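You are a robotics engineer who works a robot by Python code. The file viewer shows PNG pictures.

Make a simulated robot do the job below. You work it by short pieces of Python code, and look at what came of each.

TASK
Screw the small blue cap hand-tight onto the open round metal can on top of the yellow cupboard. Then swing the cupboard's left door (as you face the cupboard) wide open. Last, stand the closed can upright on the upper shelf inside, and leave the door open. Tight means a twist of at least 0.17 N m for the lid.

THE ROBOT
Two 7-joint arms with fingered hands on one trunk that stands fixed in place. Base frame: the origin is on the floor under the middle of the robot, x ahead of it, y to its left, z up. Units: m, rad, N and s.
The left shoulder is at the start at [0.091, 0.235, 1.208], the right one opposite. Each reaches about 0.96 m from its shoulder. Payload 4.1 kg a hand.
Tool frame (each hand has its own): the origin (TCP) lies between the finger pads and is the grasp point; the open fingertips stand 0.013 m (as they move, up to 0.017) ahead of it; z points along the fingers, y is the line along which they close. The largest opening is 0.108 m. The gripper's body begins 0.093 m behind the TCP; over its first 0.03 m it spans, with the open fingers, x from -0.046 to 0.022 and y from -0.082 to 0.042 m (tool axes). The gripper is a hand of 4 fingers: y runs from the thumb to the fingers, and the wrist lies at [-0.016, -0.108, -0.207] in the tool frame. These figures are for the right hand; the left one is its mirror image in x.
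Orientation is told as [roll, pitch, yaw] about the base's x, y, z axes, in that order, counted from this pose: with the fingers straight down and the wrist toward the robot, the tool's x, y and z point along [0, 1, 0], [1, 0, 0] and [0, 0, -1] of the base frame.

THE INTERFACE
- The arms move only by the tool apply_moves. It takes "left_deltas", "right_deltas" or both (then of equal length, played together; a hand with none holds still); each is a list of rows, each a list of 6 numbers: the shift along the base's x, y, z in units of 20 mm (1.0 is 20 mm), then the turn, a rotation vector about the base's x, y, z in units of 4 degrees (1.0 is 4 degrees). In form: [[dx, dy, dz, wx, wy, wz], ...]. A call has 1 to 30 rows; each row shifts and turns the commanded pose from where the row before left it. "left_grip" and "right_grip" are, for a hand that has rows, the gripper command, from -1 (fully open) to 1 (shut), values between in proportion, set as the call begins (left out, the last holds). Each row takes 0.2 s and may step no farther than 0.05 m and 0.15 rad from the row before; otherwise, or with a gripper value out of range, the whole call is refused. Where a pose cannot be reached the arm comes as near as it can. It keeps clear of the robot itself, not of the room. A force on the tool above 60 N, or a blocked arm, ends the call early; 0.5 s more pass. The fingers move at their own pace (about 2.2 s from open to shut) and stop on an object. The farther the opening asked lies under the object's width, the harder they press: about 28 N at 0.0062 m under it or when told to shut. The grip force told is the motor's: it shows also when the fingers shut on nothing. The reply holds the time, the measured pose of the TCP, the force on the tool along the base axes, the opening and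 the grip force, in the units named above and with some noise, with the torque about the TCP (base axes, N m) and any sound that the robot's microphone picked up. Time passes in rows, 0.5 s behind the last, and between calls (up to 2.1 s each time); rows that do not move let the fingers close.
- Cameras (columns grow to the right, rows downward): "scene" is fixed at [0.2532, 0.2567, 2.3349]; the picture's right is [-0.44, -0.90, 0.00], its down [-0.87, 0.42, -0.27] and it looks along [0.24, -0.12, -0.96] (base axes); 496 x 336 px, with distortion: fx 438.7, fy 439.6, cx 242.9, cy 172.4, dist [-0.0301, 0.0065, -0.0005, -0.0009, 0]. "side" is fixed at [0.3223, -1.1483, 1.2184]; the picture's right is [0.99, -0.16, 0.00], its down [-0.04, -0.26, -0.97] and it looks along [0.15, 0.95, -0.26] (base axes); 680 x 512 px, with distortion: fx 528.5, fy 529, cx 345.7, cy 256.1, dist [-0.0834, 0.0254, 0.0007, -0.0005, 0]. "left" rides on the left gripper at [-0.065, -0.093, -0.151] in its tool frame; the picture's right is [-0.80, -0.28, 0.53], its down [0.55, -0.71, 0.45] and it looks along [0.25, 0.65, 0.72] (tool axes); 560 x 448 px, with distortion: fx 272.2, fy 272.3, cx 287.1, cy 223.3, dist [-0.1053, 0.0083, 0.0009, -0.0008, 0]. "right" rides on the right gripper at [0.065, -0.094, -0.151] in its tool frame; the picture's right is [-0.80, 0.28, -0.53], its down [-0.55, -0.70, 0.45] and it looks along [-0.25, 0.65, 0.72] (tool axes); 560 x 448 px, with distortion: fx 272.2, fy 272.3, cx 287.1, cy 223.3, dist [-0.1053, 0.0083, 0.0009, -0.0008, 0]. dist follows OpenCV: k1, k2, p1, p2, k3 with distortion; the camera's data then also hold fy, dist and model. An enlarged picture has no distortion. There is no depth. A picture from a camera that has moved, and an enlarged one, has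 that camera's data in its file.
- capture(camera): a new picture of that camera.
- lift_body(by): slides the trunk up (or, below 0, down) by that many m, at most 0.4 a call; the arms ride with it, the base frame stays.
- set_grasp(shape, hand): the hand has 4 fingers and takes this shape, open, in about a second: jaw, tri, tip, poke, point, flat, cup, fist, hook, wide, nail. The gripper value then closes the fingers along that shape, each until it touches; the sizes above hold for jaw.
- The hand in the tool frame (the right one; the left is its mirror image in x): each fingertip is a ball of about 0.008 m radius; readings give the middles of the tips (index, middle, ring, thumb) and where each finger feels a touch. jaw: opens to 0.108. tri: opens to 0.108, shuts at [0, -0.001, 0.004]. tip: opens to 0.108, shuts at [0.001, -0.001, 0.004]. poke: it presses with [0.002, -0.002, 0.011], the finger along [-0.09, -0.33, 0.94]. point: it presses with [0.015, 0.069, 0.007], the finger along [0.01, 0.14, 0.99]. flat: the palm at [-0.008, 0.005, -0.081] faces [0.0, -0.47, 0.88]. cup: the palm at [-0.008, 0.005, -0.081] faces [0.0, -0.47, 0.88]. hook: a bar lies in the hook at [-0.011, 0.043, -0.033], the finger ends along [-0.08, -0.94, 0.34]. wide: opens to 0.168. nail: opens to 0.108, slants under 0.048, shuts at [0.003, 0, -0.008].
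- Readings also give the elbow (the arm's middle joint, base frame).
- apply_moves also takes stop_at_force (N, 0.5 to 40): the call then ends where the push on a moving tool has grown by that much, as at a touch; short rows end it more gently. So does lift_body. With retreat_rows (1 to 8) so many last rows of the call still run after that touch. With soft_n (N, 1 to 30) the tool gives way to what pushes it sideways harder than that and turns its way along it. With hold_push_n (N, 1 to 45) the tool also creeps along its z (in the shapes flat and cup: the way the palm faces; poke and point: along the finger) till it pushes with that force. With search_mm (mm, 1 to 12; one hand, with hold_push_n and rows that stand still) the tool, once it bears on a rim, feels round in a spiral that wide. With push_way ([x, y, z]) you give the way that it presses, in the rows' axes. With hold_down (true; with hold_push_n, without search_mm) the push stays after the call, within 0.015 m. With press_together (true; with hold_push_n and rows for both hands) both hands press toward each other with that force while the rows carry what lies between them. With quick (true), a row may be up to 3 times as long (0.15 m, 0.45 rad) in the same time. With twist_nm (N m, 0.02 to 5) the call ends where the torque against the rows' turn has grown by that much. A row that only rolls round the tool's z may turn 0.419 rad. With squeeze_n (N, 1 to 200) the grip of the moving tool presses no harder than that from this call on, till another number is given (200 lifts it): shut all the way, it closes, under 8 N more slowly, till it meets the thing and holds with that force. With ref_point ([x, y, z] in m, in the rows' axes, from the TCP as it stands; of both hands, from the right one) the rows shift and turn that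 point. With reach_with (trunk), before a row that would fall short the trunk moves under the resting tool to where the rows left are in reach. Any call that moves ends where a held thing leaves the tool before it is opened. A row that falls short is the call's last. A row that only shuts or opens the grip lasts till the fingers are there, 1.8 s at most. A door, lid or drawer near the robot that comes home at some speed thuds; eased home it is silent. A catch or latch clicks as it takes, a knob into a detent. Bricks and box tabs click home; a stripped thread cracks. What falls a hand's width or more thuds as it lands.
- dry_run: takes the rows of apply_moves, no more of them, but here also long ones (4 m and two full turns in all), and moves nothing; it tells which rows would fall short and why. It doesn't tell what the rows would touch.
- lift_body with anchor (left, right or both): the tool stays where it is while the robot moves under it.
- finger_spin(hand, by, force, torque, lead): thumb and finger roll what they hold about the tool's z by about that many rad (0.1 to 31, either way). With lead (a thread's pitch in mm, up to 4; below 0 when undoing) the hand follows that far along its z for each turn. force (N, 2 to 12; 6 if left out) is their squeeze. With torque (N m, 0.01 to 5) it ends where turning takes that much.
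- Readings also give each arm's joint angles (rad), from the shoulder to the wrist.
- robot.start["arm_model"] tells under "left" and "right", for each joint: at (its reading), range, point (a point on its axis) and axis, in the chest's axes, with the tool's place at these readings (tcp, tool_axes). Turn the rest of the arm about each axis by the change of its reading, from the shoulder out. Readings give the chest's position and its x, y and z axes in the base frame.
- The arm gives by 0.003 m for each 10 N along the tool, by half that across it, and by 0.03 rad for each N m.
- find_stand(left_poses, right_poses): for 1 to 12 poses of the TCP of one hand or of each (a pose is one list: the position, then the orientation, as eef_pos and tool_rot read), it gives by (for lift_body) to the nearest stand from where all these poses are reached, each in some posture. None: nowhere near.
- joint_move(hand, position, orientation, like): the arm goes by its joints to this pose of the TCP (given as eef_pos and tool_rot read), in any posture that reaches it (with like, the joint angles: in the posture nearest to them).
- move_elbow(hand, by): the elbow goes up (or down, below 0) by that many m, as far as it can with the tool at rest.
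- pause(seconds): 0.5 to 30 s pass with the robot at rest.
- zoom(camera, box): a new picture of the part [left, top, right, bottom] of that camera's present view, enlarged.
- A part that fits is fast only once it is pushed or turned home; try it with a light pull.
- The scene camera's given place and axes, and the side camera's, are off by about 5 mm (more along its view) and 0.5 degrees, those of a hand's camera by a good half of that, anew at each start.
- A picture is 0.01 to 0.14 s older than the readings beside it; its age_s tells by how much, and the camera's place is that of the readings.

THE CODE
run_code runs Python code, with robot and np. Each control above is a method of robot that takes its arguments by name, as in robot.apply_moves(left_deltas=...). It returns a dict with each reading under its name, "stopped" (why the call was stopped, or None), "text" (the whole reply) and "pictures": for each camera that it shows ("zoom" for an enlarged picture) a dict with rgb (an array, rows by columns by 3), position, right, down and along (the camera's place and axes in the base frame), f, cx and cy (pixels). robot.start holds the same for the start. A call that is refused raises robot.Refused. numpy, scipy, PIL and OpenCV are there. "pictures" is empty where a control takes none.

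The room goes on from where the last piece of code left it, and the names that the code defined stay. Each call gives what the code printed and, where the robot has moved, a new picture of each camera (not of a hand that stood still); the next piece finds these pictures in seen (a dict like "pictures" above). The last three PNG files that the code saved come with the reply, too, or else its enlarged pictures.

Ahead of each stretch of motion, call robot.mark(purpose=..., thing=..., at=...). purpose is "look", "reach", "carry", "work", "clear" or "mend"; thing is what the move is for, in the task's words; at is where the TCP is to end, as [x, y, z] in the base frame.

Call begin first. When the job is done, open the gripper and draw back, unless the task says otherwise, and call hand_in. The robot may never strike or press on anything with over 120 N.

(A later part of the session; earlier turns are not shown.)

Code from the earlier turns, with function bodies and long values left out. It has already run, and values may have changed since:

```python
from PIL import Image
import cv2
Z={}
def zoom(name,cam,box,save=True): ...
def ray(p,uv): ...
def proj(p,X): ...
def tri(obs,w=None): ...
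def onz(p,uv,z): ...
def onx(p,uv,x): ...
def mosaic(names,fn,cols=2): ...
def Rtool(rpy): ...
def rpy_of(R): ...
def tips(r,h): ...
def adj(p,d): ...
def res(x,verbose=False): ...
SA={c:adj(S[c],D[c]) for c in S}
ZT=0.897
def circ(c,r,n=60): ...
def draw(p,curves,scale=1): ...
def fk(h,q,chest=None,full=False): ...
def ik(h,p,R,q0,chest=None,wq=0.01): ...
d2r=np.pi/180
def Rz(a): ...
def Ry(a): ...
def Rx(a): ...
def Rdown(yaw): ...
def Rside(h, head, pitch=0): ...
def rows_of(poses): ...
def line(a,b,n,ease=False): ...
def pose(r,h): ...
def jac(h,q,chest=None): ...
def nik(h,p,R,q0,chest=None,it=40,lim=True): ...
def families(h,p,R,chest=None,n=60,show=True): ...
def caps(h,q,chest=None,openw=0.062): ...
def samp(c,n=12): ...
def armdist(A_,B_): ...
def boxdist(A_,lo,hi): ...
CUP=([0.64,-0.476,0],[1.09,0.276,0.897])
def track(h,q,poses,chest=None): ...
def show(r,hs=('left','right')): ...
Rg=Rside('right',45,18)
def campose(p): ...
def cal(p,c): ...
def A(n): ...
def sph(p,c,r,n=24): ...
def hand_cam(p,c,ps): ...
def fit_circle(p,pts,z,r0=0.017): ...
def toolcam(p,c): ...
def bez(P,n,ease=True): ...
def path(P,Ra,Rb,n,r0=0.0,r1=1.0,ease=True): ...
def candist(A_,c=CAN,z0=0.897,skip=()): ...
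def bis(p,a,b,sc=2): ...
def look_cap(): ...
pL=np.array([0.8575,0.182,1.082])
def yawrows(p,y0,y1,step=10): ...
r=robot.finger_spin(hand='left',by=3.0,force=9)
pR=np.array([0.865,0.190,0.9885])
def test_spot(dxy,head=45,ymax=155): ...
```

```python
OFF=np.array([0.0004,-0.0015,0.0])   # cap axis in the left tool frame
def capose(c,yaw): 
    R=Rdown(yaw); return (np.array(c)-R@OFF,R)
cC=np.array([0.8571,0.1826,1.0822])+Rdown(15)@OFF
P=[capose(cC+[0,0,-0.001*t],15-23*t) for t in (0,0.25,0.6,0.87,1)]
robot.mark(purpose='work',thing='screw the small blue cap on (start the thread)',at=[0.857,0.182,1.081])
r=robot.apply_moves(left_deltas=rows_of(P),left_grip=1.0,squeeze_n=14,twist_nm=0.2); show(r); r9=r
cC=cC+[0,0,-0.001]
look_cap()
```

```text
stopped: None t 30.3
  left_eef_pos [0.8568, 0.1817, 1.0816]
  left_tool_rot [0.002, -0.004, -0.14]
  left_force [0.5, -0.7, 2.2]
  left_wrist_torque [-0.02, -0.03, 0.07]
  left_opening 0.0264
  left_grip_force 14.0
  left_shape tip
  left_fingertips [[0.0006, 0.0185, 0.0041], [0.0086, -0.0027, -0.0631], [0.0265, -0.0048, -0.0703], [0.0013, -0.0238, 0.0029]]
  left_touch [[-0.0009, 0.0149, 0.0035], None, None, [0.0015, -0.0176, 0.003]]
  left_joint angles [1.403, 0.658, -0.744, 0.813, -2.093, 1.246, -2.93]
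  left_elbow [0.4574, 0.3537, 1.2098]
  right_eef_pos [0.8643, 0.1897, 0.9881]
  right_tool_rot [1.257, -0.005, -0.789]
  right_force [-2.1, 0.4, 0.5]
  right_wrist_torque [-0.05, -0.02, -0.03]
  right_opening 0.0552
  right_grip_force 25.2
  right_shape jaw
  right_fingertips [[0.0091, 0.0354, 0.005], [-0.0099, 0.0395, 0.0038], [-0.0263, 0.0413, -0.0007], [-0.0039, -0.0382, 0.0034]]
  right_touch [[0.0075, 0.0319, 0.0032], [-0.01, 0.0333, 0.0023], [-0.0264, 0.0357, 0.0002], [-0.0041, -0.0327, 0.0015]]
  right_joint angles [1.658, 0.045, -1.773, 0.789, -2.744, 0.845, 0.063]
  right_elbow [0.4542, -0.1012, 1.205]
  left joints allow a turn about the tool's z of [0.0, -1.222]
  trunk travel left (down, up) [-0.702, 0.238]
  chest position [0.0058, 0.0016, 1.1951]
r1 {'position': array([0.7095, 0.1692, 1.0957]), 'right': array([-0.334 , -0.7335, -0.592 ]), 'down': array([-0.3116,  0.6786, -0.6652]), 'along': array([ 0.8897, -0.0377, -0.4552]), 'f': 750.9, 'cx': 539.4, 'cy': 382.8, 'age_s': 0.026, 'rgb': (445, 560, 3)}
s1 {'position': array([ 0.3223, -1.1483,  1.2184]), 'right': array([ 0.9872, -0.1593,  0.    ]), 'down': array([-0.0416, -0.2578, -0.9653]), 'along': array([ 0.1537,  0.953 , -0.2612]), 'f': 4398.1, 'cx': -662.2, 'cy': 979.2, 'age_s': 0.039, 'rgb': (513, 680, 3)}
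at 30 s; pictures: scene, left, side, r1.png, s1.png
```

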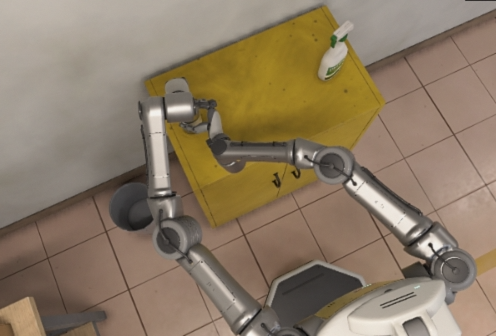

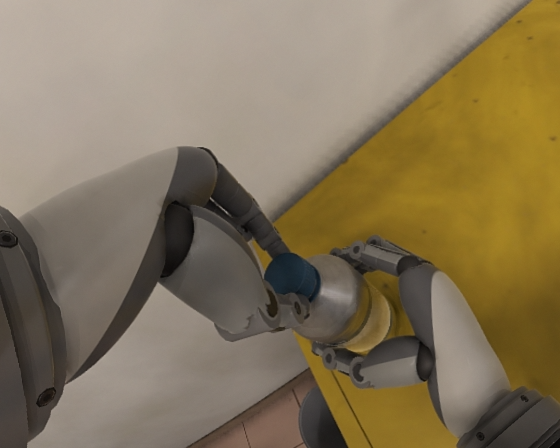

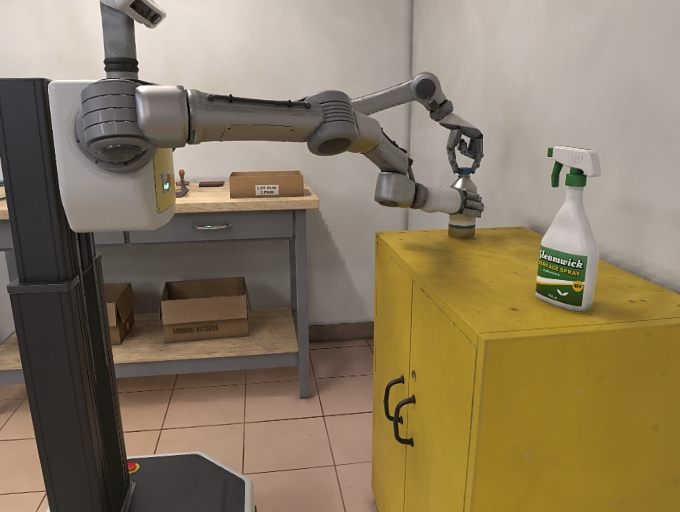

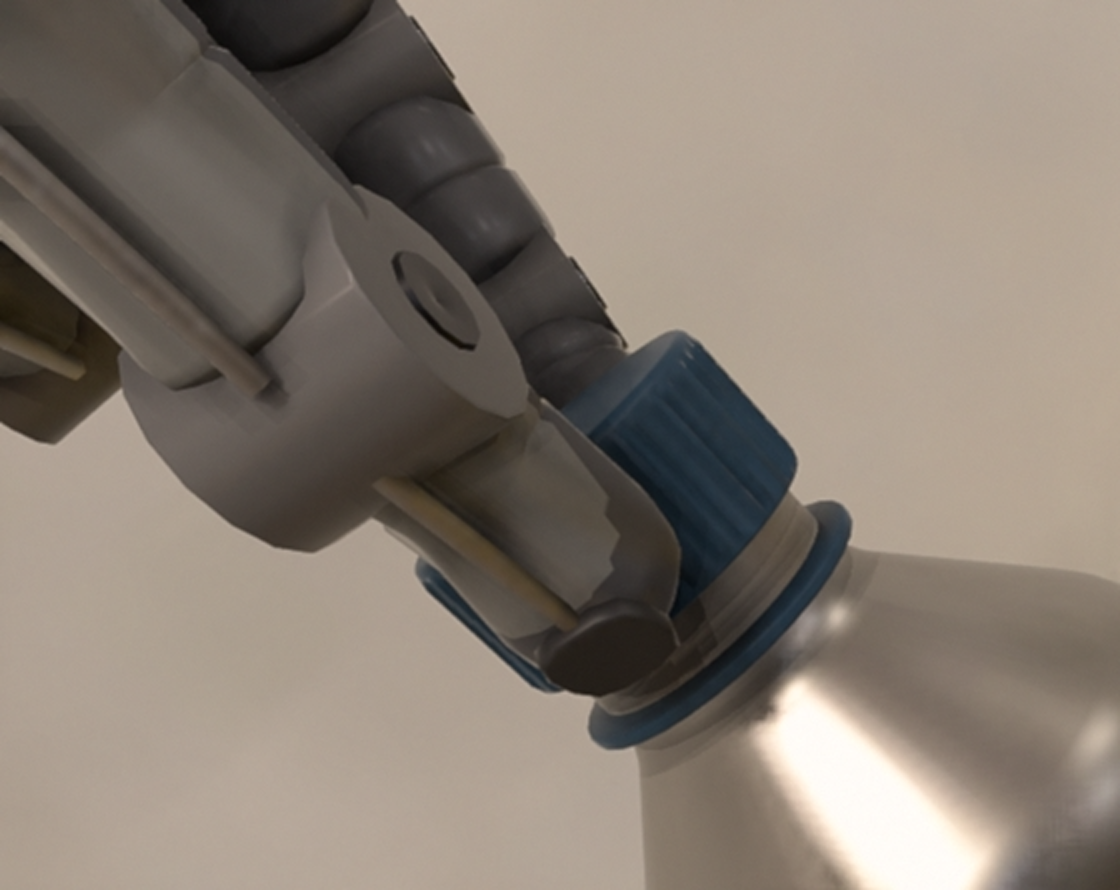

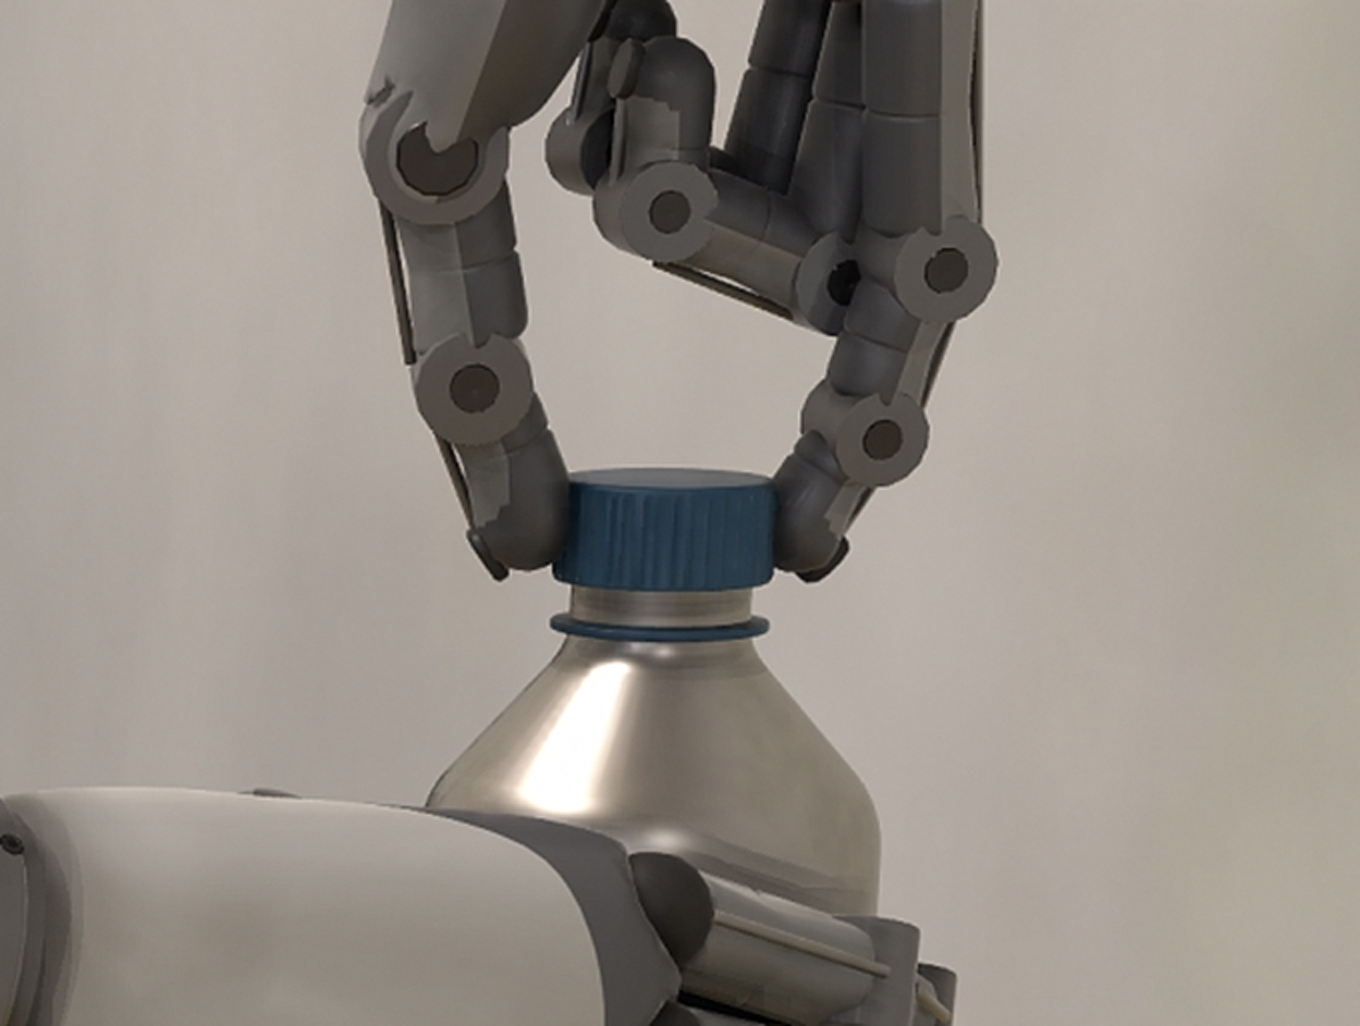

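```python
def sm(t): t=np.clip(t,0,1); return t*t*(3-2*t)
def ez(t,k=0.5): t=np.clip(t,0,1); return (1-k)*t+k*sm(t)
N=19; dX=np.array([-0.14,0,0])
PL=[];PR=[]
for i in range(N+1):
    tt=sm((i-0.7)/10.3); lift=0.008*min(sm(i/2.0),sm((13-i)/3.5))
    sh=dX*tt+[0,0,lift]
    PR.append((pR+sh,Rg)); PL.append(capose(cC+sh+[0,0,0.0004*i/N],-8+128*ez(i/N,0.4)))
PL=[PL[0]]*2+PL; PR=[PR[0]]*2+PR
rl,rr=rows_of(PL),rows_of(PR); print(np.abs(np.array(rl)).max(0))
t=robot.dry_run(left_deltas=rl,right_deltas=rr)['text']; print(t)
qa,ea=track('left',np.array(r9['left_joint angles']),PL); qb,eb=track('right',np.array(r9['right_joint angles']),PR)
print([armdist(caps('left',a,openw=0.035),caps('right',b,openw=0.04)) for a,b in zip(qa[::4],qb[::4])],boxdist(caps('right',qb[-1]),*CUP),ea,eb)
assert 'every row' in t
robot.mark(purpose='carry',thing='metal can, nearer, to give the wrist room for screwing',at=[float(v) for v in pR+dX])
r=robot.apply_moves(left_deltas=rl,right_deltas=rr,left_grip=-0.1); show(r); r10=r
cC=cC+dX+[0,0,0.0004]; pR=pR+dX
def look_cap():
    zoom('r1','right',[110,95,290,245],False)
    u,v=proj(SA['side'],cC); zoom('s1','side',[int(u-40),int(v-28),int(u+40),int(v+32)],False)
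    Image.fromarray(cv2.resize(Z['r1']['rgb'],None,fx=2,fy=2,interpolation=cv2.INTER_CUBIC)).save('r1.png')
    Image.fromarray(cv2.resize(Z['s1']['rgb'],None,fx=2,fy=2,interpolation=cv2.INTER_CUBIC)).save('s1.png')
look_cap()
```

```text
[1.01319128 0.00992546 0.20105263 0.         0.         2.02011955]
every row is in reach
left fingertips at the last pose, as now bent (base frame): [[0.706, 0.2, 1.077], [0.709, 0.177, 1.144], [0.695, 0.166, 1.152], [0.727, 0.163, 1.078]]
right fingertips at the last pose, as now bent (base frame): [[0.754, 0.169, 0.996], [0.752, 0.162, 0.978], [0.747, 0.154, 0.963], [0.698, 0.218, 0.984]]
[(np.float64(0.04), 'f1-f1'), (np.float64(0.042), 'f1-f1'), (np.float64(0.045), 'thumb-palm'), (np.float64(0.04), 'thumb-f1'), (np.float64(0.036), 'thumb-f1'), (np.float64(0.038), 'thumb-f1')] (np.float64(0.047), 'f3') 0.002213970935353403 2.7222829393321683e-05
stopped: None t 36.2
  left_eef_pos [0.7159, 0.1841, 1.0803]
  left_tool_rot [-0.001, 0.002, 2.1]
  left_force [0.1, -0.4, 1.2]
  left_wrist_torque [0.01, -0.02, 0.04]
  left_opening 0.0612
  left_grip_force 0.1
  left_shape tip
  left_fingertips [[0.0005, 0.0369, 0.0038], [0.0086, -0.0041, -0.0517], [0.0272, -0.0077, -0.0602], [0.004, -0.0377, 0.0023]]
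  left_joint angles [1.841, 0.487, -1.901, 0.634, -1.323, 2.012, -0.709]
  left_elbow [0.4628, 0.2448, 1.3187]
  right_eef_pos [0.7242, 0.1895, 0.9891]
  right_tool_rot [1.258, -0.003, -0.789]
  right_force [0.3, -0.2, -1.6]
  right_wrist_torque [-0.01, -0.05, 0.03]
  right_opening 0.0545
  right_grip_force 24.5
  right_shape jaw
  right_fingertips [[0.0091, 0.0354, 0.005], [-0.0097, 0.0386, 0.0044], [-0.0263, 0.0413, -0.0007], [-0.0039, -0.0382, 0.0034]]
  right_touch [[0.0085, 0.0323, 0.0035], [-0.0099, 0.0344, 0.0034], [-0.027, 0.0356, 0.0], [-0.0042, -0.0327, 0.0018]]
  right_joint angles [1.761, 0.157, -1.801, 1.421, -2.765, 1.306, 0.288]
  right_elbow [0.4605, -0.1318, 1.2571]
  left joints allow a turn about the tool's z of [2.618, -0.175]
  right joints allow a turn about the tool's z of [4.538, -0.698]
  trunk travel left (down, up) [-0.702, 0.238]
  chest position [0.0068, 0.0008, 1.1941]
r1 {'position': array([0.5712, 0.1694, 1.096 ]), 'right': array([-0.3329, -0.7325, -0.594 ]), 'down': array([-0.3108,  0.6799, -0.6643]), 'along': array([ 0.8903, -0.0365, -0.4539]), 'f': 750.9, 'cx': 539.4, 'cy': 382.8, 'age_s': 0.039, 'rgb': (445, 560, 3)}
s1 {'position': array([ 0.3223, -1.1483,  1.2184]), 'right': array([ 0.9872, -0.1593,  0.    ]), 'down': array([-0.0416, -0.2578, -0.9653]), 'along': array([ 0.1537,  0.953 , -0.2612]), 'f': 4444.9, 'cx': -221.7, 'cy': 984.3, 'age_s': 0.018, 'rgb': (513, 680, 3)}
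at 36 s; pictures: scene, right, left, side, r1.png, s1.png
```

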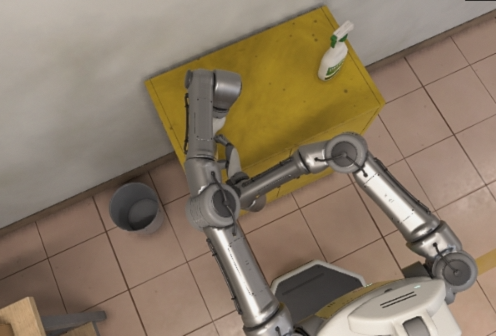

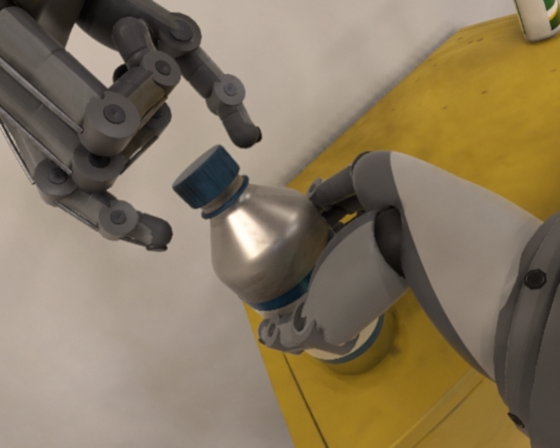

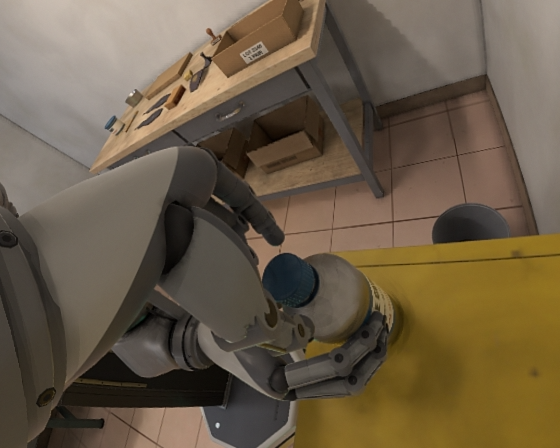

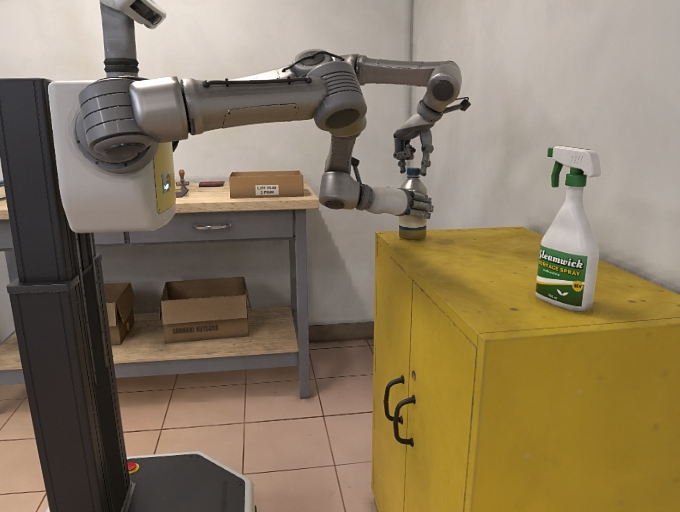

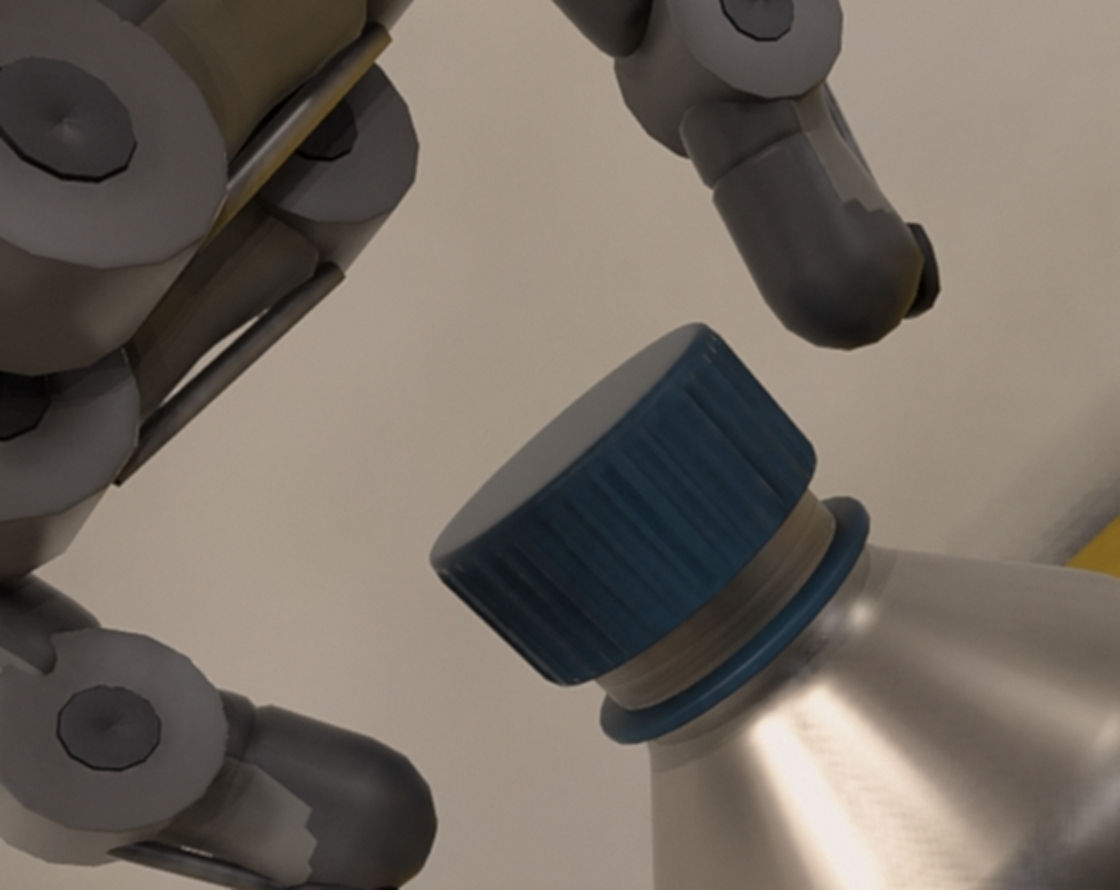

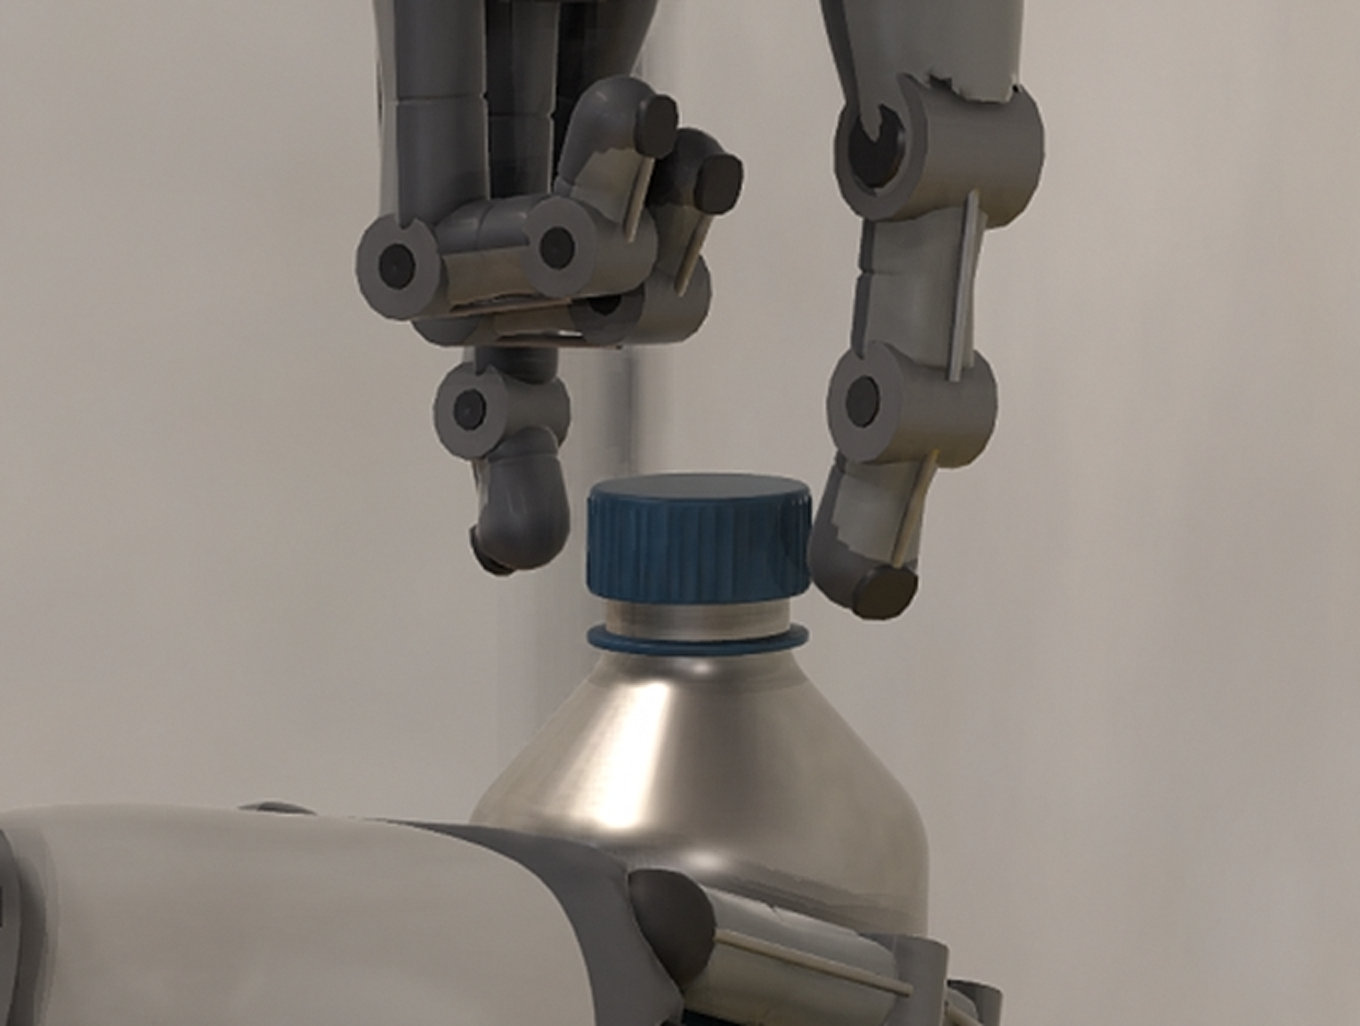

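```python
def cap_in_left(zt=-0.0015,show_=True):
    r_=robot.zoom(camera='left',box=[250,240,340,315]); p=r_['pictures']['zoom']; Z['l1']=p
    pt=toolcam(p,'left'); im=p['rgb'].astype(float)
    m=((im[...,2]>im[...,0]*1.35)&(im[...,2]>25)).astype(np.uint8)
    m=cv2.morphologyEx(m,cv2.MORPH_OPEN,np.ones((3,3),np.uint8))
    Image.fromarray(draw(pt,[circ([OFF[0],OFF[1],zt],0.0168,50),circ([OFF[0],OFF[1],zt+0.0152],0.0168,50)],2)).save('l1.png')
    return pt
pt=cap_in_left()
pr=hand_cam(Z['r1'],'right',pose(r10,'right')); ps=A('s1')
capt=tri([(pr,bis(pr,(432,555),(703,322))),(ps,bis(ps,(587,487),(812,488)))],w=[10,1])
ring=tri([(pr,bis(pr,(603,732),(865,505))),(ps,bis(ps,(587,637),(809,636)))],w=[10,1])
print(capt,ring,cC)
pl,Rl=pose(r10,'left'); print(Rl.T@(capt[0]-pl))
u,v=proj(SA['side'],np.r_[cC[:2],ZT]); zoom('s2','side',[int(u-35),int(v-30),int(u+35),int(v+20)])
```

```text
(array([0.7156, 0.18  , 1.0834]), [0.0, 0.3]) (array([0.7164, 0.1808, 1.0604]), [0.0, 0.3]) [0.71554758 0.18259814 1.0816    ]
[ 0.00232574 -0.0033939  -0.00309555]
s2 {'position': array([ 0.3223, -1.1483,  1.2184]), 'right': array([ 0.9872, -0.1593,  0.    ]), 'down': array([-0.0416, -0.2578, -0.9653]), 'along': array([ 0.1537,  0.953 , -0.2612]), 'f': 5102.5, 'cx': -282.8, 'cy': 490.1, 'age_s': 0.018, 'rgb': (513, 680, 3)}
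at 36 s; pictures: l1.png, s2.png
```

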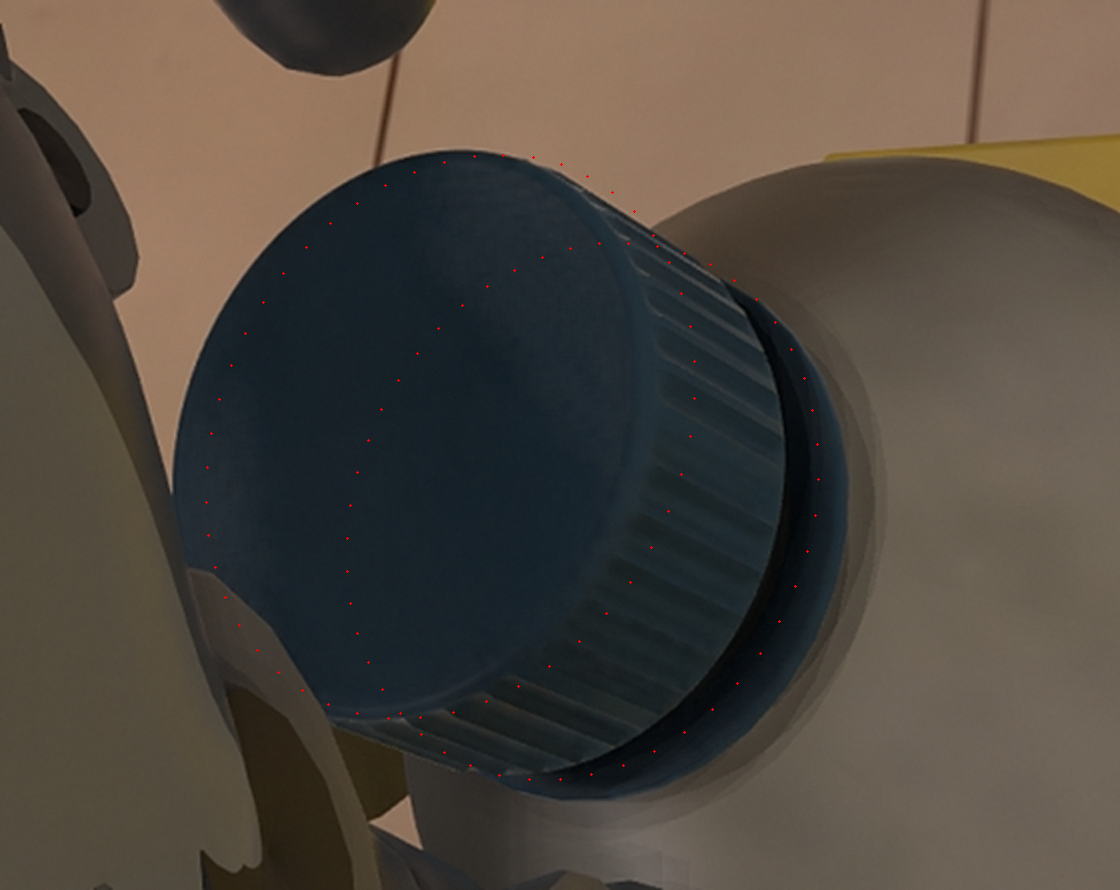

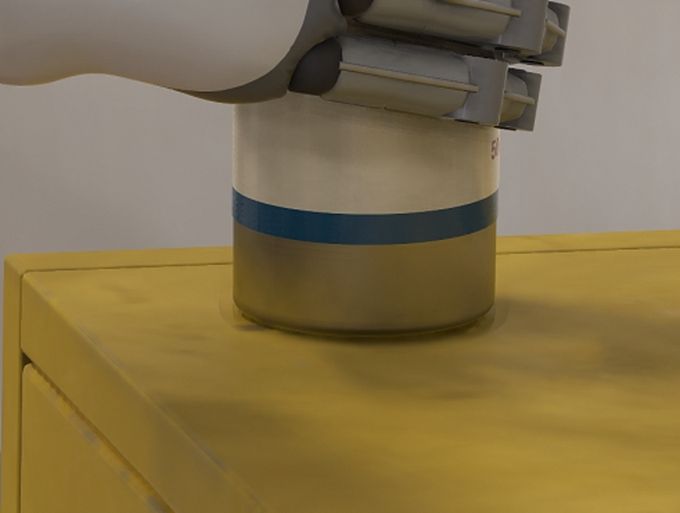

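```python
pts=np.array([(460,150),(370,172),(280,245),(210,345),(175,470),(385,720),(480,690),(580,600),(640,480),(655,360),(620,230),(550,168)])/2
for z in(-0.004,-0.003,-0.002): print(z,fit_circle(pt,pts,z))
# the same measure on the earlier picture of the pinched cap, for reference
pts0=np.array([(972,115),(930,130),(906,163),(898,198),(1016,210),(1025,175),(1010,135)])-[680,0]
p0=dict(Z['l1']); p0.update(f=841.1,cx=286.3,cy=25.6); print('ref',fit_circle(toolcam(p0,'left'),pts0,-0.0015))
print(r10['left_eef_pos'],capose(cC,120)[0], seen['left']['position']-Rdown(120)@np.array([-0.065,-0.093,-0.151]))
```

```text
-0.004 (array([ 0.0012, -0.0019,  0.0167]), np.float64(0.0003))
-0.003 (array([ 0.0016, -0.0012,  0.0168]), np.float64(0.0003))
-0.002 (array([ 0.0021, -0.0006,  0.0169]), np.float64(0.0003))
ref (array([ 0.0005, -0.0002,  0.0166]), np.float64(0.0005))
[0.7159, 0.1841, 1.0803] [0.71514399 0.18409718 1.0816    ] [0.71720835 0.18494036 1.0809    ]
at 36 s; pictures: none, as the robot has not moved
```

```python
cur=capose(cC,120)
OFF=np.array([0.0005,-0.0009,0.0])
newp=cur[0]+Rdown(120)@np.array([0.0012,-0.0011,0]); cC=newp+Rdown(120)@OFF
def stroke(c,y0,y1,n,dz):
    return [capose(c+[0,0,dz*ez(i/n,0.25)],y0+(y1-y0)*ez(i/n,0.25)) for i in range(n+1)]
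P=[cur]+[capose(cC,120)]*4+stroke(cC,120,-22,20,-0.0015)
rl=rows_of(P); print(np.abs(rl).max(0))
t=robot.dry_run(left_deltas=rl)['text']; print(t); assert 'every row' in t
robot.mark(purpose='work',thing='screw the small blue cap on',at=[float(v) for v in P[-1][0]])
r=robot.apply_moves(left_deltas=rl,left_grip=1.0,squeeze_n=13,twist_nm=0.2); show(r); r11=r
look_cap()
```

```text
[0.02446152 0.0776314  0.00421406 0.         0.         1.99465625]
every row is in reach
left fingertips at the last pose, as now bent (base frame): [[0.75, 0.167, 1.075], [0.715, 0.19, 1.13], [0.718, 0.209, 1.139], [0.682, 0.199, 1.076]]
stopped: None t 41.7
  left_eef_pos [0.7157, 0.1815, 1.0775]
  left_tool_rot [0.0, -0.001, -0.381]
  left_force [0.4, -0.4, 0.7]
  left_wrist_torque [0.0, -0.06, 0.06]
  left_opening 0.0256
  left_grip_force 12.7
  left_shape tip
  left_fingertips [[0.0, 0.0203, 0.0041], [0.0092, -0.0029, -0.0624], [0.0269, -0.0052, -0.0719], [0.0009, -0.0232, 0.0029]]
  left_touch [[0.0, 0.0144, 0.0038], None, None, [0.0014, -0.017, 0.003]]
  left_joint angles [1.756, 1.1, -1.684, 1.47, -1.436, 0.803, -2.768]
  left_elbow [0.3756, 0.4583, 1.3436]
  right_eef_pos [0.724, 0.1898, 0.9892]
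  right_tool_rot [1.257, -0.007, -0.792]
  right_force [-0.6, 1.2, -1.8]
  right_wrist_torque [-0.09, -0.06, -0.08]
  right_opening 0.0543
  right_grip_force 25.0
  right_shape jaw
  right_fingertips [[0.0091, 0.0354, 0.005], [-0.0096, 0.0383, 0.005], [-0.0263, 0.0413, -0.0007], [-0.0039, -0.0382, 0.0034]]
  right_touch [[0.0077, 0.0323, 0.0037], [-0.0103, 0.0341, 0.004], [-0.0273, 0.0361, 0.0007], [-0.0041, -0.0325, 0.0019]]
  right_joint angles [1.759, 0.157, -1.803, 1.419, -2.766, 1.306, 0.288]
  right_elbow [0.4605, -0.1318, 1.2571]
  left joints allow a turn about the tool's z of [0.0, -2.618]
  trunk travel left (down, up) [-0.702, 0.238]
  chest position [0.0064, 0.0026, 1.1947]
r1 {'position': array([0.5695, 0.1696, 1.0962]), 'right': array([-0.3334, -0.734 , -0.5917]), 'down': array([-0.3101,  0.6781, -0.6665]), 'along': array([ 0.8903, -0.0388, -0.4537]), 'f': 750.9, 'cx': 539.4, 'cy': 382.8, 'age_s': 0.02, 'rgb': (445, 560, 3)}
s1 {'position': array([ 0.3223, -1.1483,  1.2184]), 'right': array([ 0.9872, -0.1593,  0.    ]), 'down': array([-0.0416, -0.2578, -0.9653]), 'along': array([ 0.1537,  0.953 , -0.2612]), 'f': 4444.9, 'cx': -221.7, 'cy': 984.3, 'age_s': 0.032, 'rgb': (513, 680, 3)}
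at 42 s; pictures: scene, left, side, r1.png, s1.png
```

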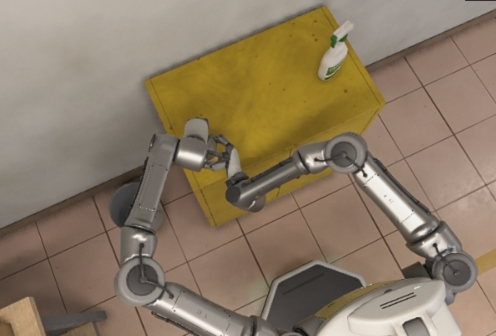

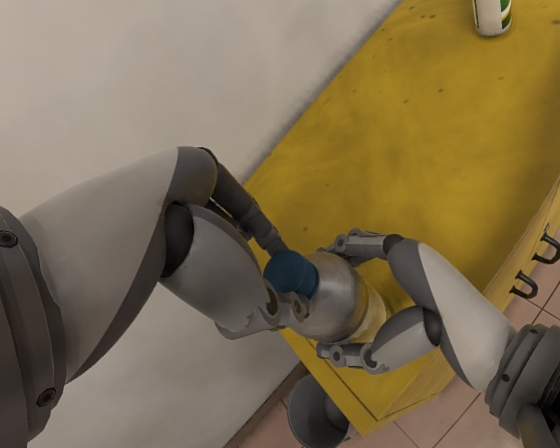

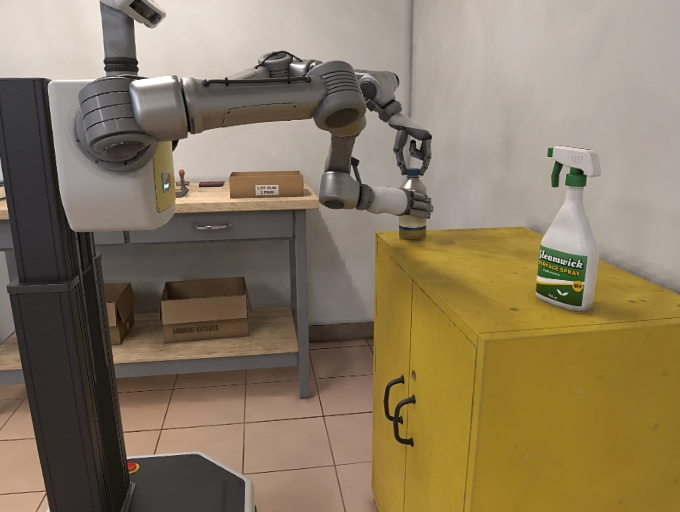

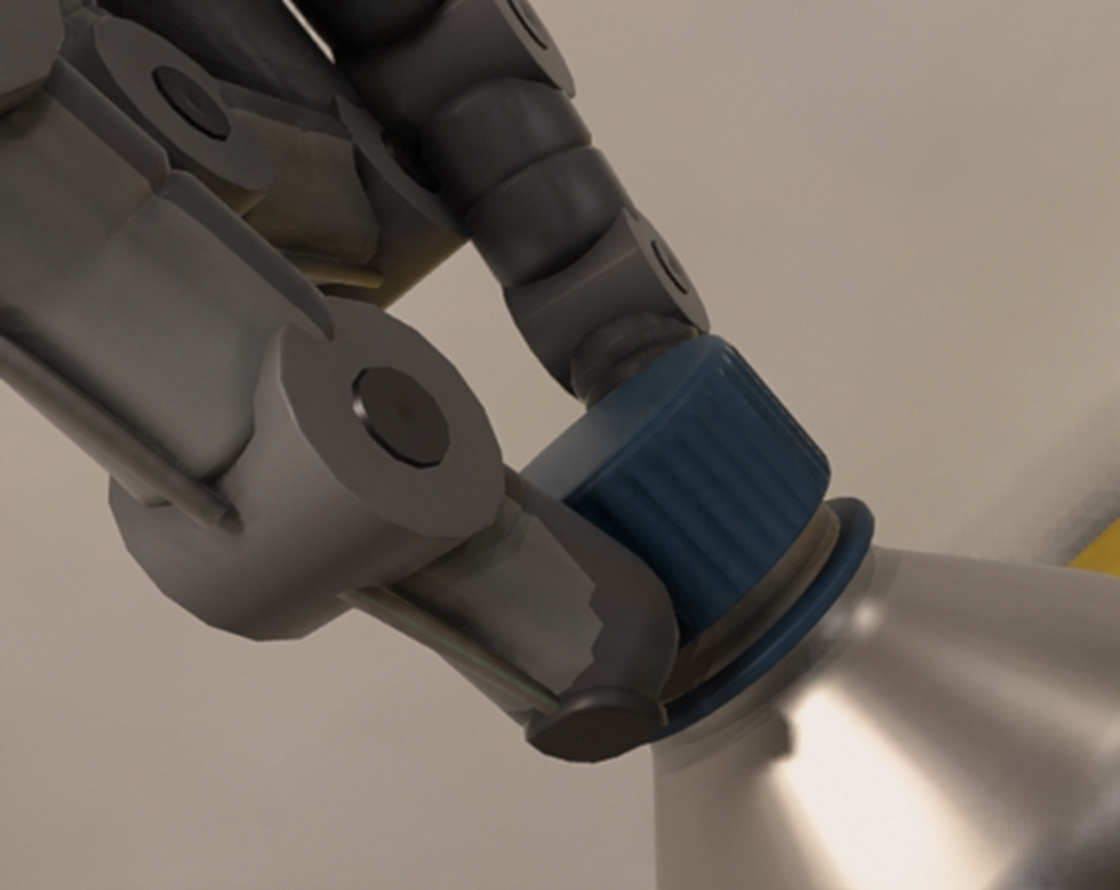

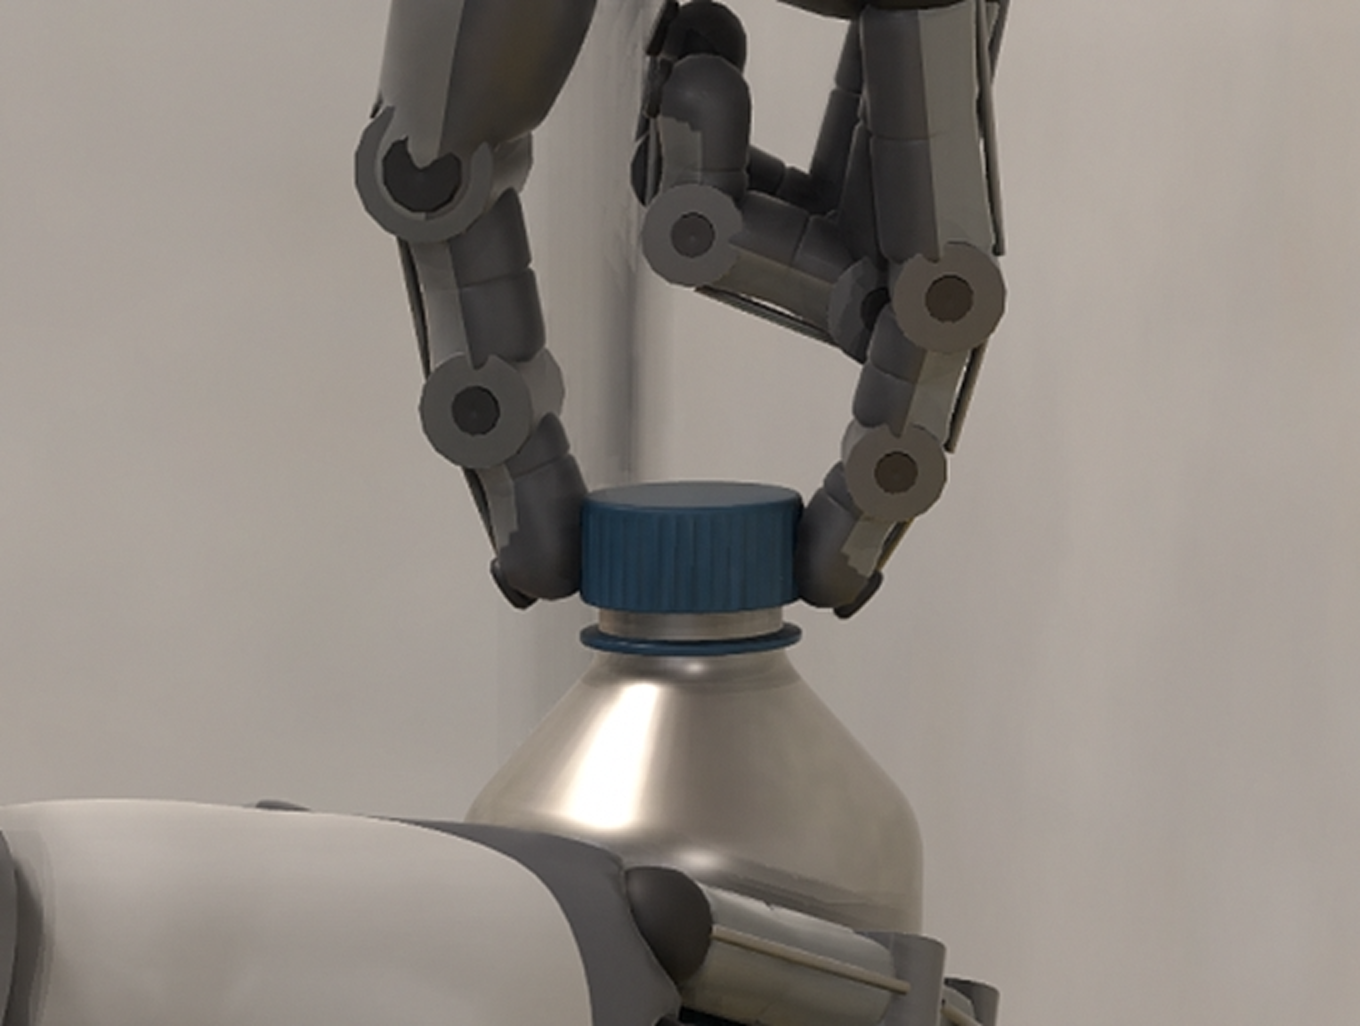

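```python
cC=cC+[0,0,-0.0015]
def windback(c,y0,y1,dz=0.0,n=12):
    a=capose(c,y0); b=capose(c+[0,0,dz],y1)
    P=[a,a,a]+[(a[0],Rdown(y0+(y1-y0)*ez(i/n,0.6))) for i in range(1,n+1)]+[b]
    return rows_of(P)
rl=windback(cC,-22,120,0.0008); print(np.abs(rl).max(0))
t=robot.dry_run(left_deltas=rl)['text']; print(t); assert 'every row' in t
robot.mark(purpose='work',thing='screw the small blue cap tight (wind back, next stroke)',at=[float(v) for v in cC])
r=robot.apply_moves(left_deltas=rl,left_grip=0.03); cC=cC+[0,0,0.0008]
print(r['stopped'],r['left_eef_pos'],r['left_tool_rot'],r['left_opening'],r['left_force'],r['left_wrist_torque'],r['right_wrist_torque'],r.get('left_touch'))
assert r['stopped'] is None and abs(r['left_tool_rot'][2]-120*d2r)<0.03
pt=cap_in_left()
P=[capose(cC,120)]*3+stroke(cC,120,-22,22,-0.0013)
r=robot.apply_moves(left_deltas=rows_of(P),left_grip=1.0,squeeze_n=13,twist_nm=0.2); show(r); r12=r
look_cap()
```

```text
[0.03320747 0.09150804 0.04       0.         0.         3.82118056]
every row is in reach
left fingertips at the last pose, as now bent (base frame): [[0.705, 0.2, 1.076], [0.709, 0.175, 1.143], [0.694, 0.165, 1.151], [0.726, 0.162, 1.077]]
None [0.7161, 0.1822, 1.0804] [0.003, 0.003, 2.098] 0.0527 [-0.7, 0.5, -1.1] [0.01, 0.0, -0.02] [-0.01, 0.03, 0.0] None
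stopped: stopped in row 22 (left hand): the torque grew by the amount asked; the commanded pose is now the measured one t 52.2
  left_eef_pos [0.7167, 0.1828, 1.0779]
  left_tool_rot [0.007, -0.004, 0.005]
  left_force [0.5, -1.8, 0.8]
  left_wrist_torque [0.04, -0.07, 0.18]
  left_opening 0.0257
  left_grip_force 13.9
  left_shape tip
  left_fingertips [[-0.0006, 0.0203, 0.0043], [0.0081, -0.0028, -0.0625], [0.0272, -0.0043, -0.0703], [0.0019, -0.0231, 0.0029]]
  left_touch [[0.0007, 0.0159, 0.0047], None, None, [0.0013, -0.0168, 0.0024]]
  left_joint angles [1.883, 1.037, -1.796, 1.522, -1.663, 0.93, -2.169]
  left_elbow [0.3809, 0.4269, 1.3727]
  right_eef_pos [0.7242, 0.1897, 0.9889]
  right_tool_rot [1.254, -0.008, -0.795]
  right_force [-0.7, 1.4, -2.8]
  right_wrist_torque [-0.07, 0.02, -0.21]
  right_opening 0.0541
  right_grip_force 24.9
  right_shape jaw
  right_fingertips [[0.0091, 0.0354, 0.005], [-0.0096, 0.0388, 0.0043], [-0.0263, 0.0413, -0.0007], [-0.0039, -0.0382, 0.0034]]
  right_touch [[0.0087, 0.0311, 0.0034], [-0.0103, 0.0337, 0.0017], [-0.026, 0.0356, 0.0013], [-0.0041, -0.0327, 0.0022]]
  right_joint angles [1.758, 0.154, -1.803, 1.415, -2.763, 1.309, 0.286]
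  right_elbow [0.4623, -0.1274, 1.2566]
  left joints allow a turn about the tool's z of [0.524, -2.269]
  trunk travel left (down, up) [-0.703, 0.237]
  chest position [0.0057, 0.0022, 1.1955]
  stopped in row 22 (left hand) the torque grew by the amount asked; the commanded pose is now the measured one
r1 {'position': array([0.5712, 0.1709, 1.097 ]), 'right': array([-0.3369, -0.7325, -0.5915]), 'down': array([-0.3074,  0.6794, -0.6663]), 'along': array([ 0.89  , -0.0427, -0.4541]), 'f': 750.9, 'cx': 539.4, 'cy': 382.8, 'age_s': 0.023, 'rgb': (445, 560, 3)}
s1 {'position': array([ 0.3223, -1.1483,  1.2184]), 'right': array([ 0.9872, -0.1593,  0.    ]), 'down': array([-0.0416, -0.2578, -0.9653]), 'along': array([ 0.1537,  0.953 , -0.2612]), 'f': 4449.8, 'cx': -221.9, 'cy': 976.4, 'age_s': 0.036, 'rgb': (513, 680, 3)}
at 52 s; pictures: scene, left, side, l1.png, r1.png, s1.png
```

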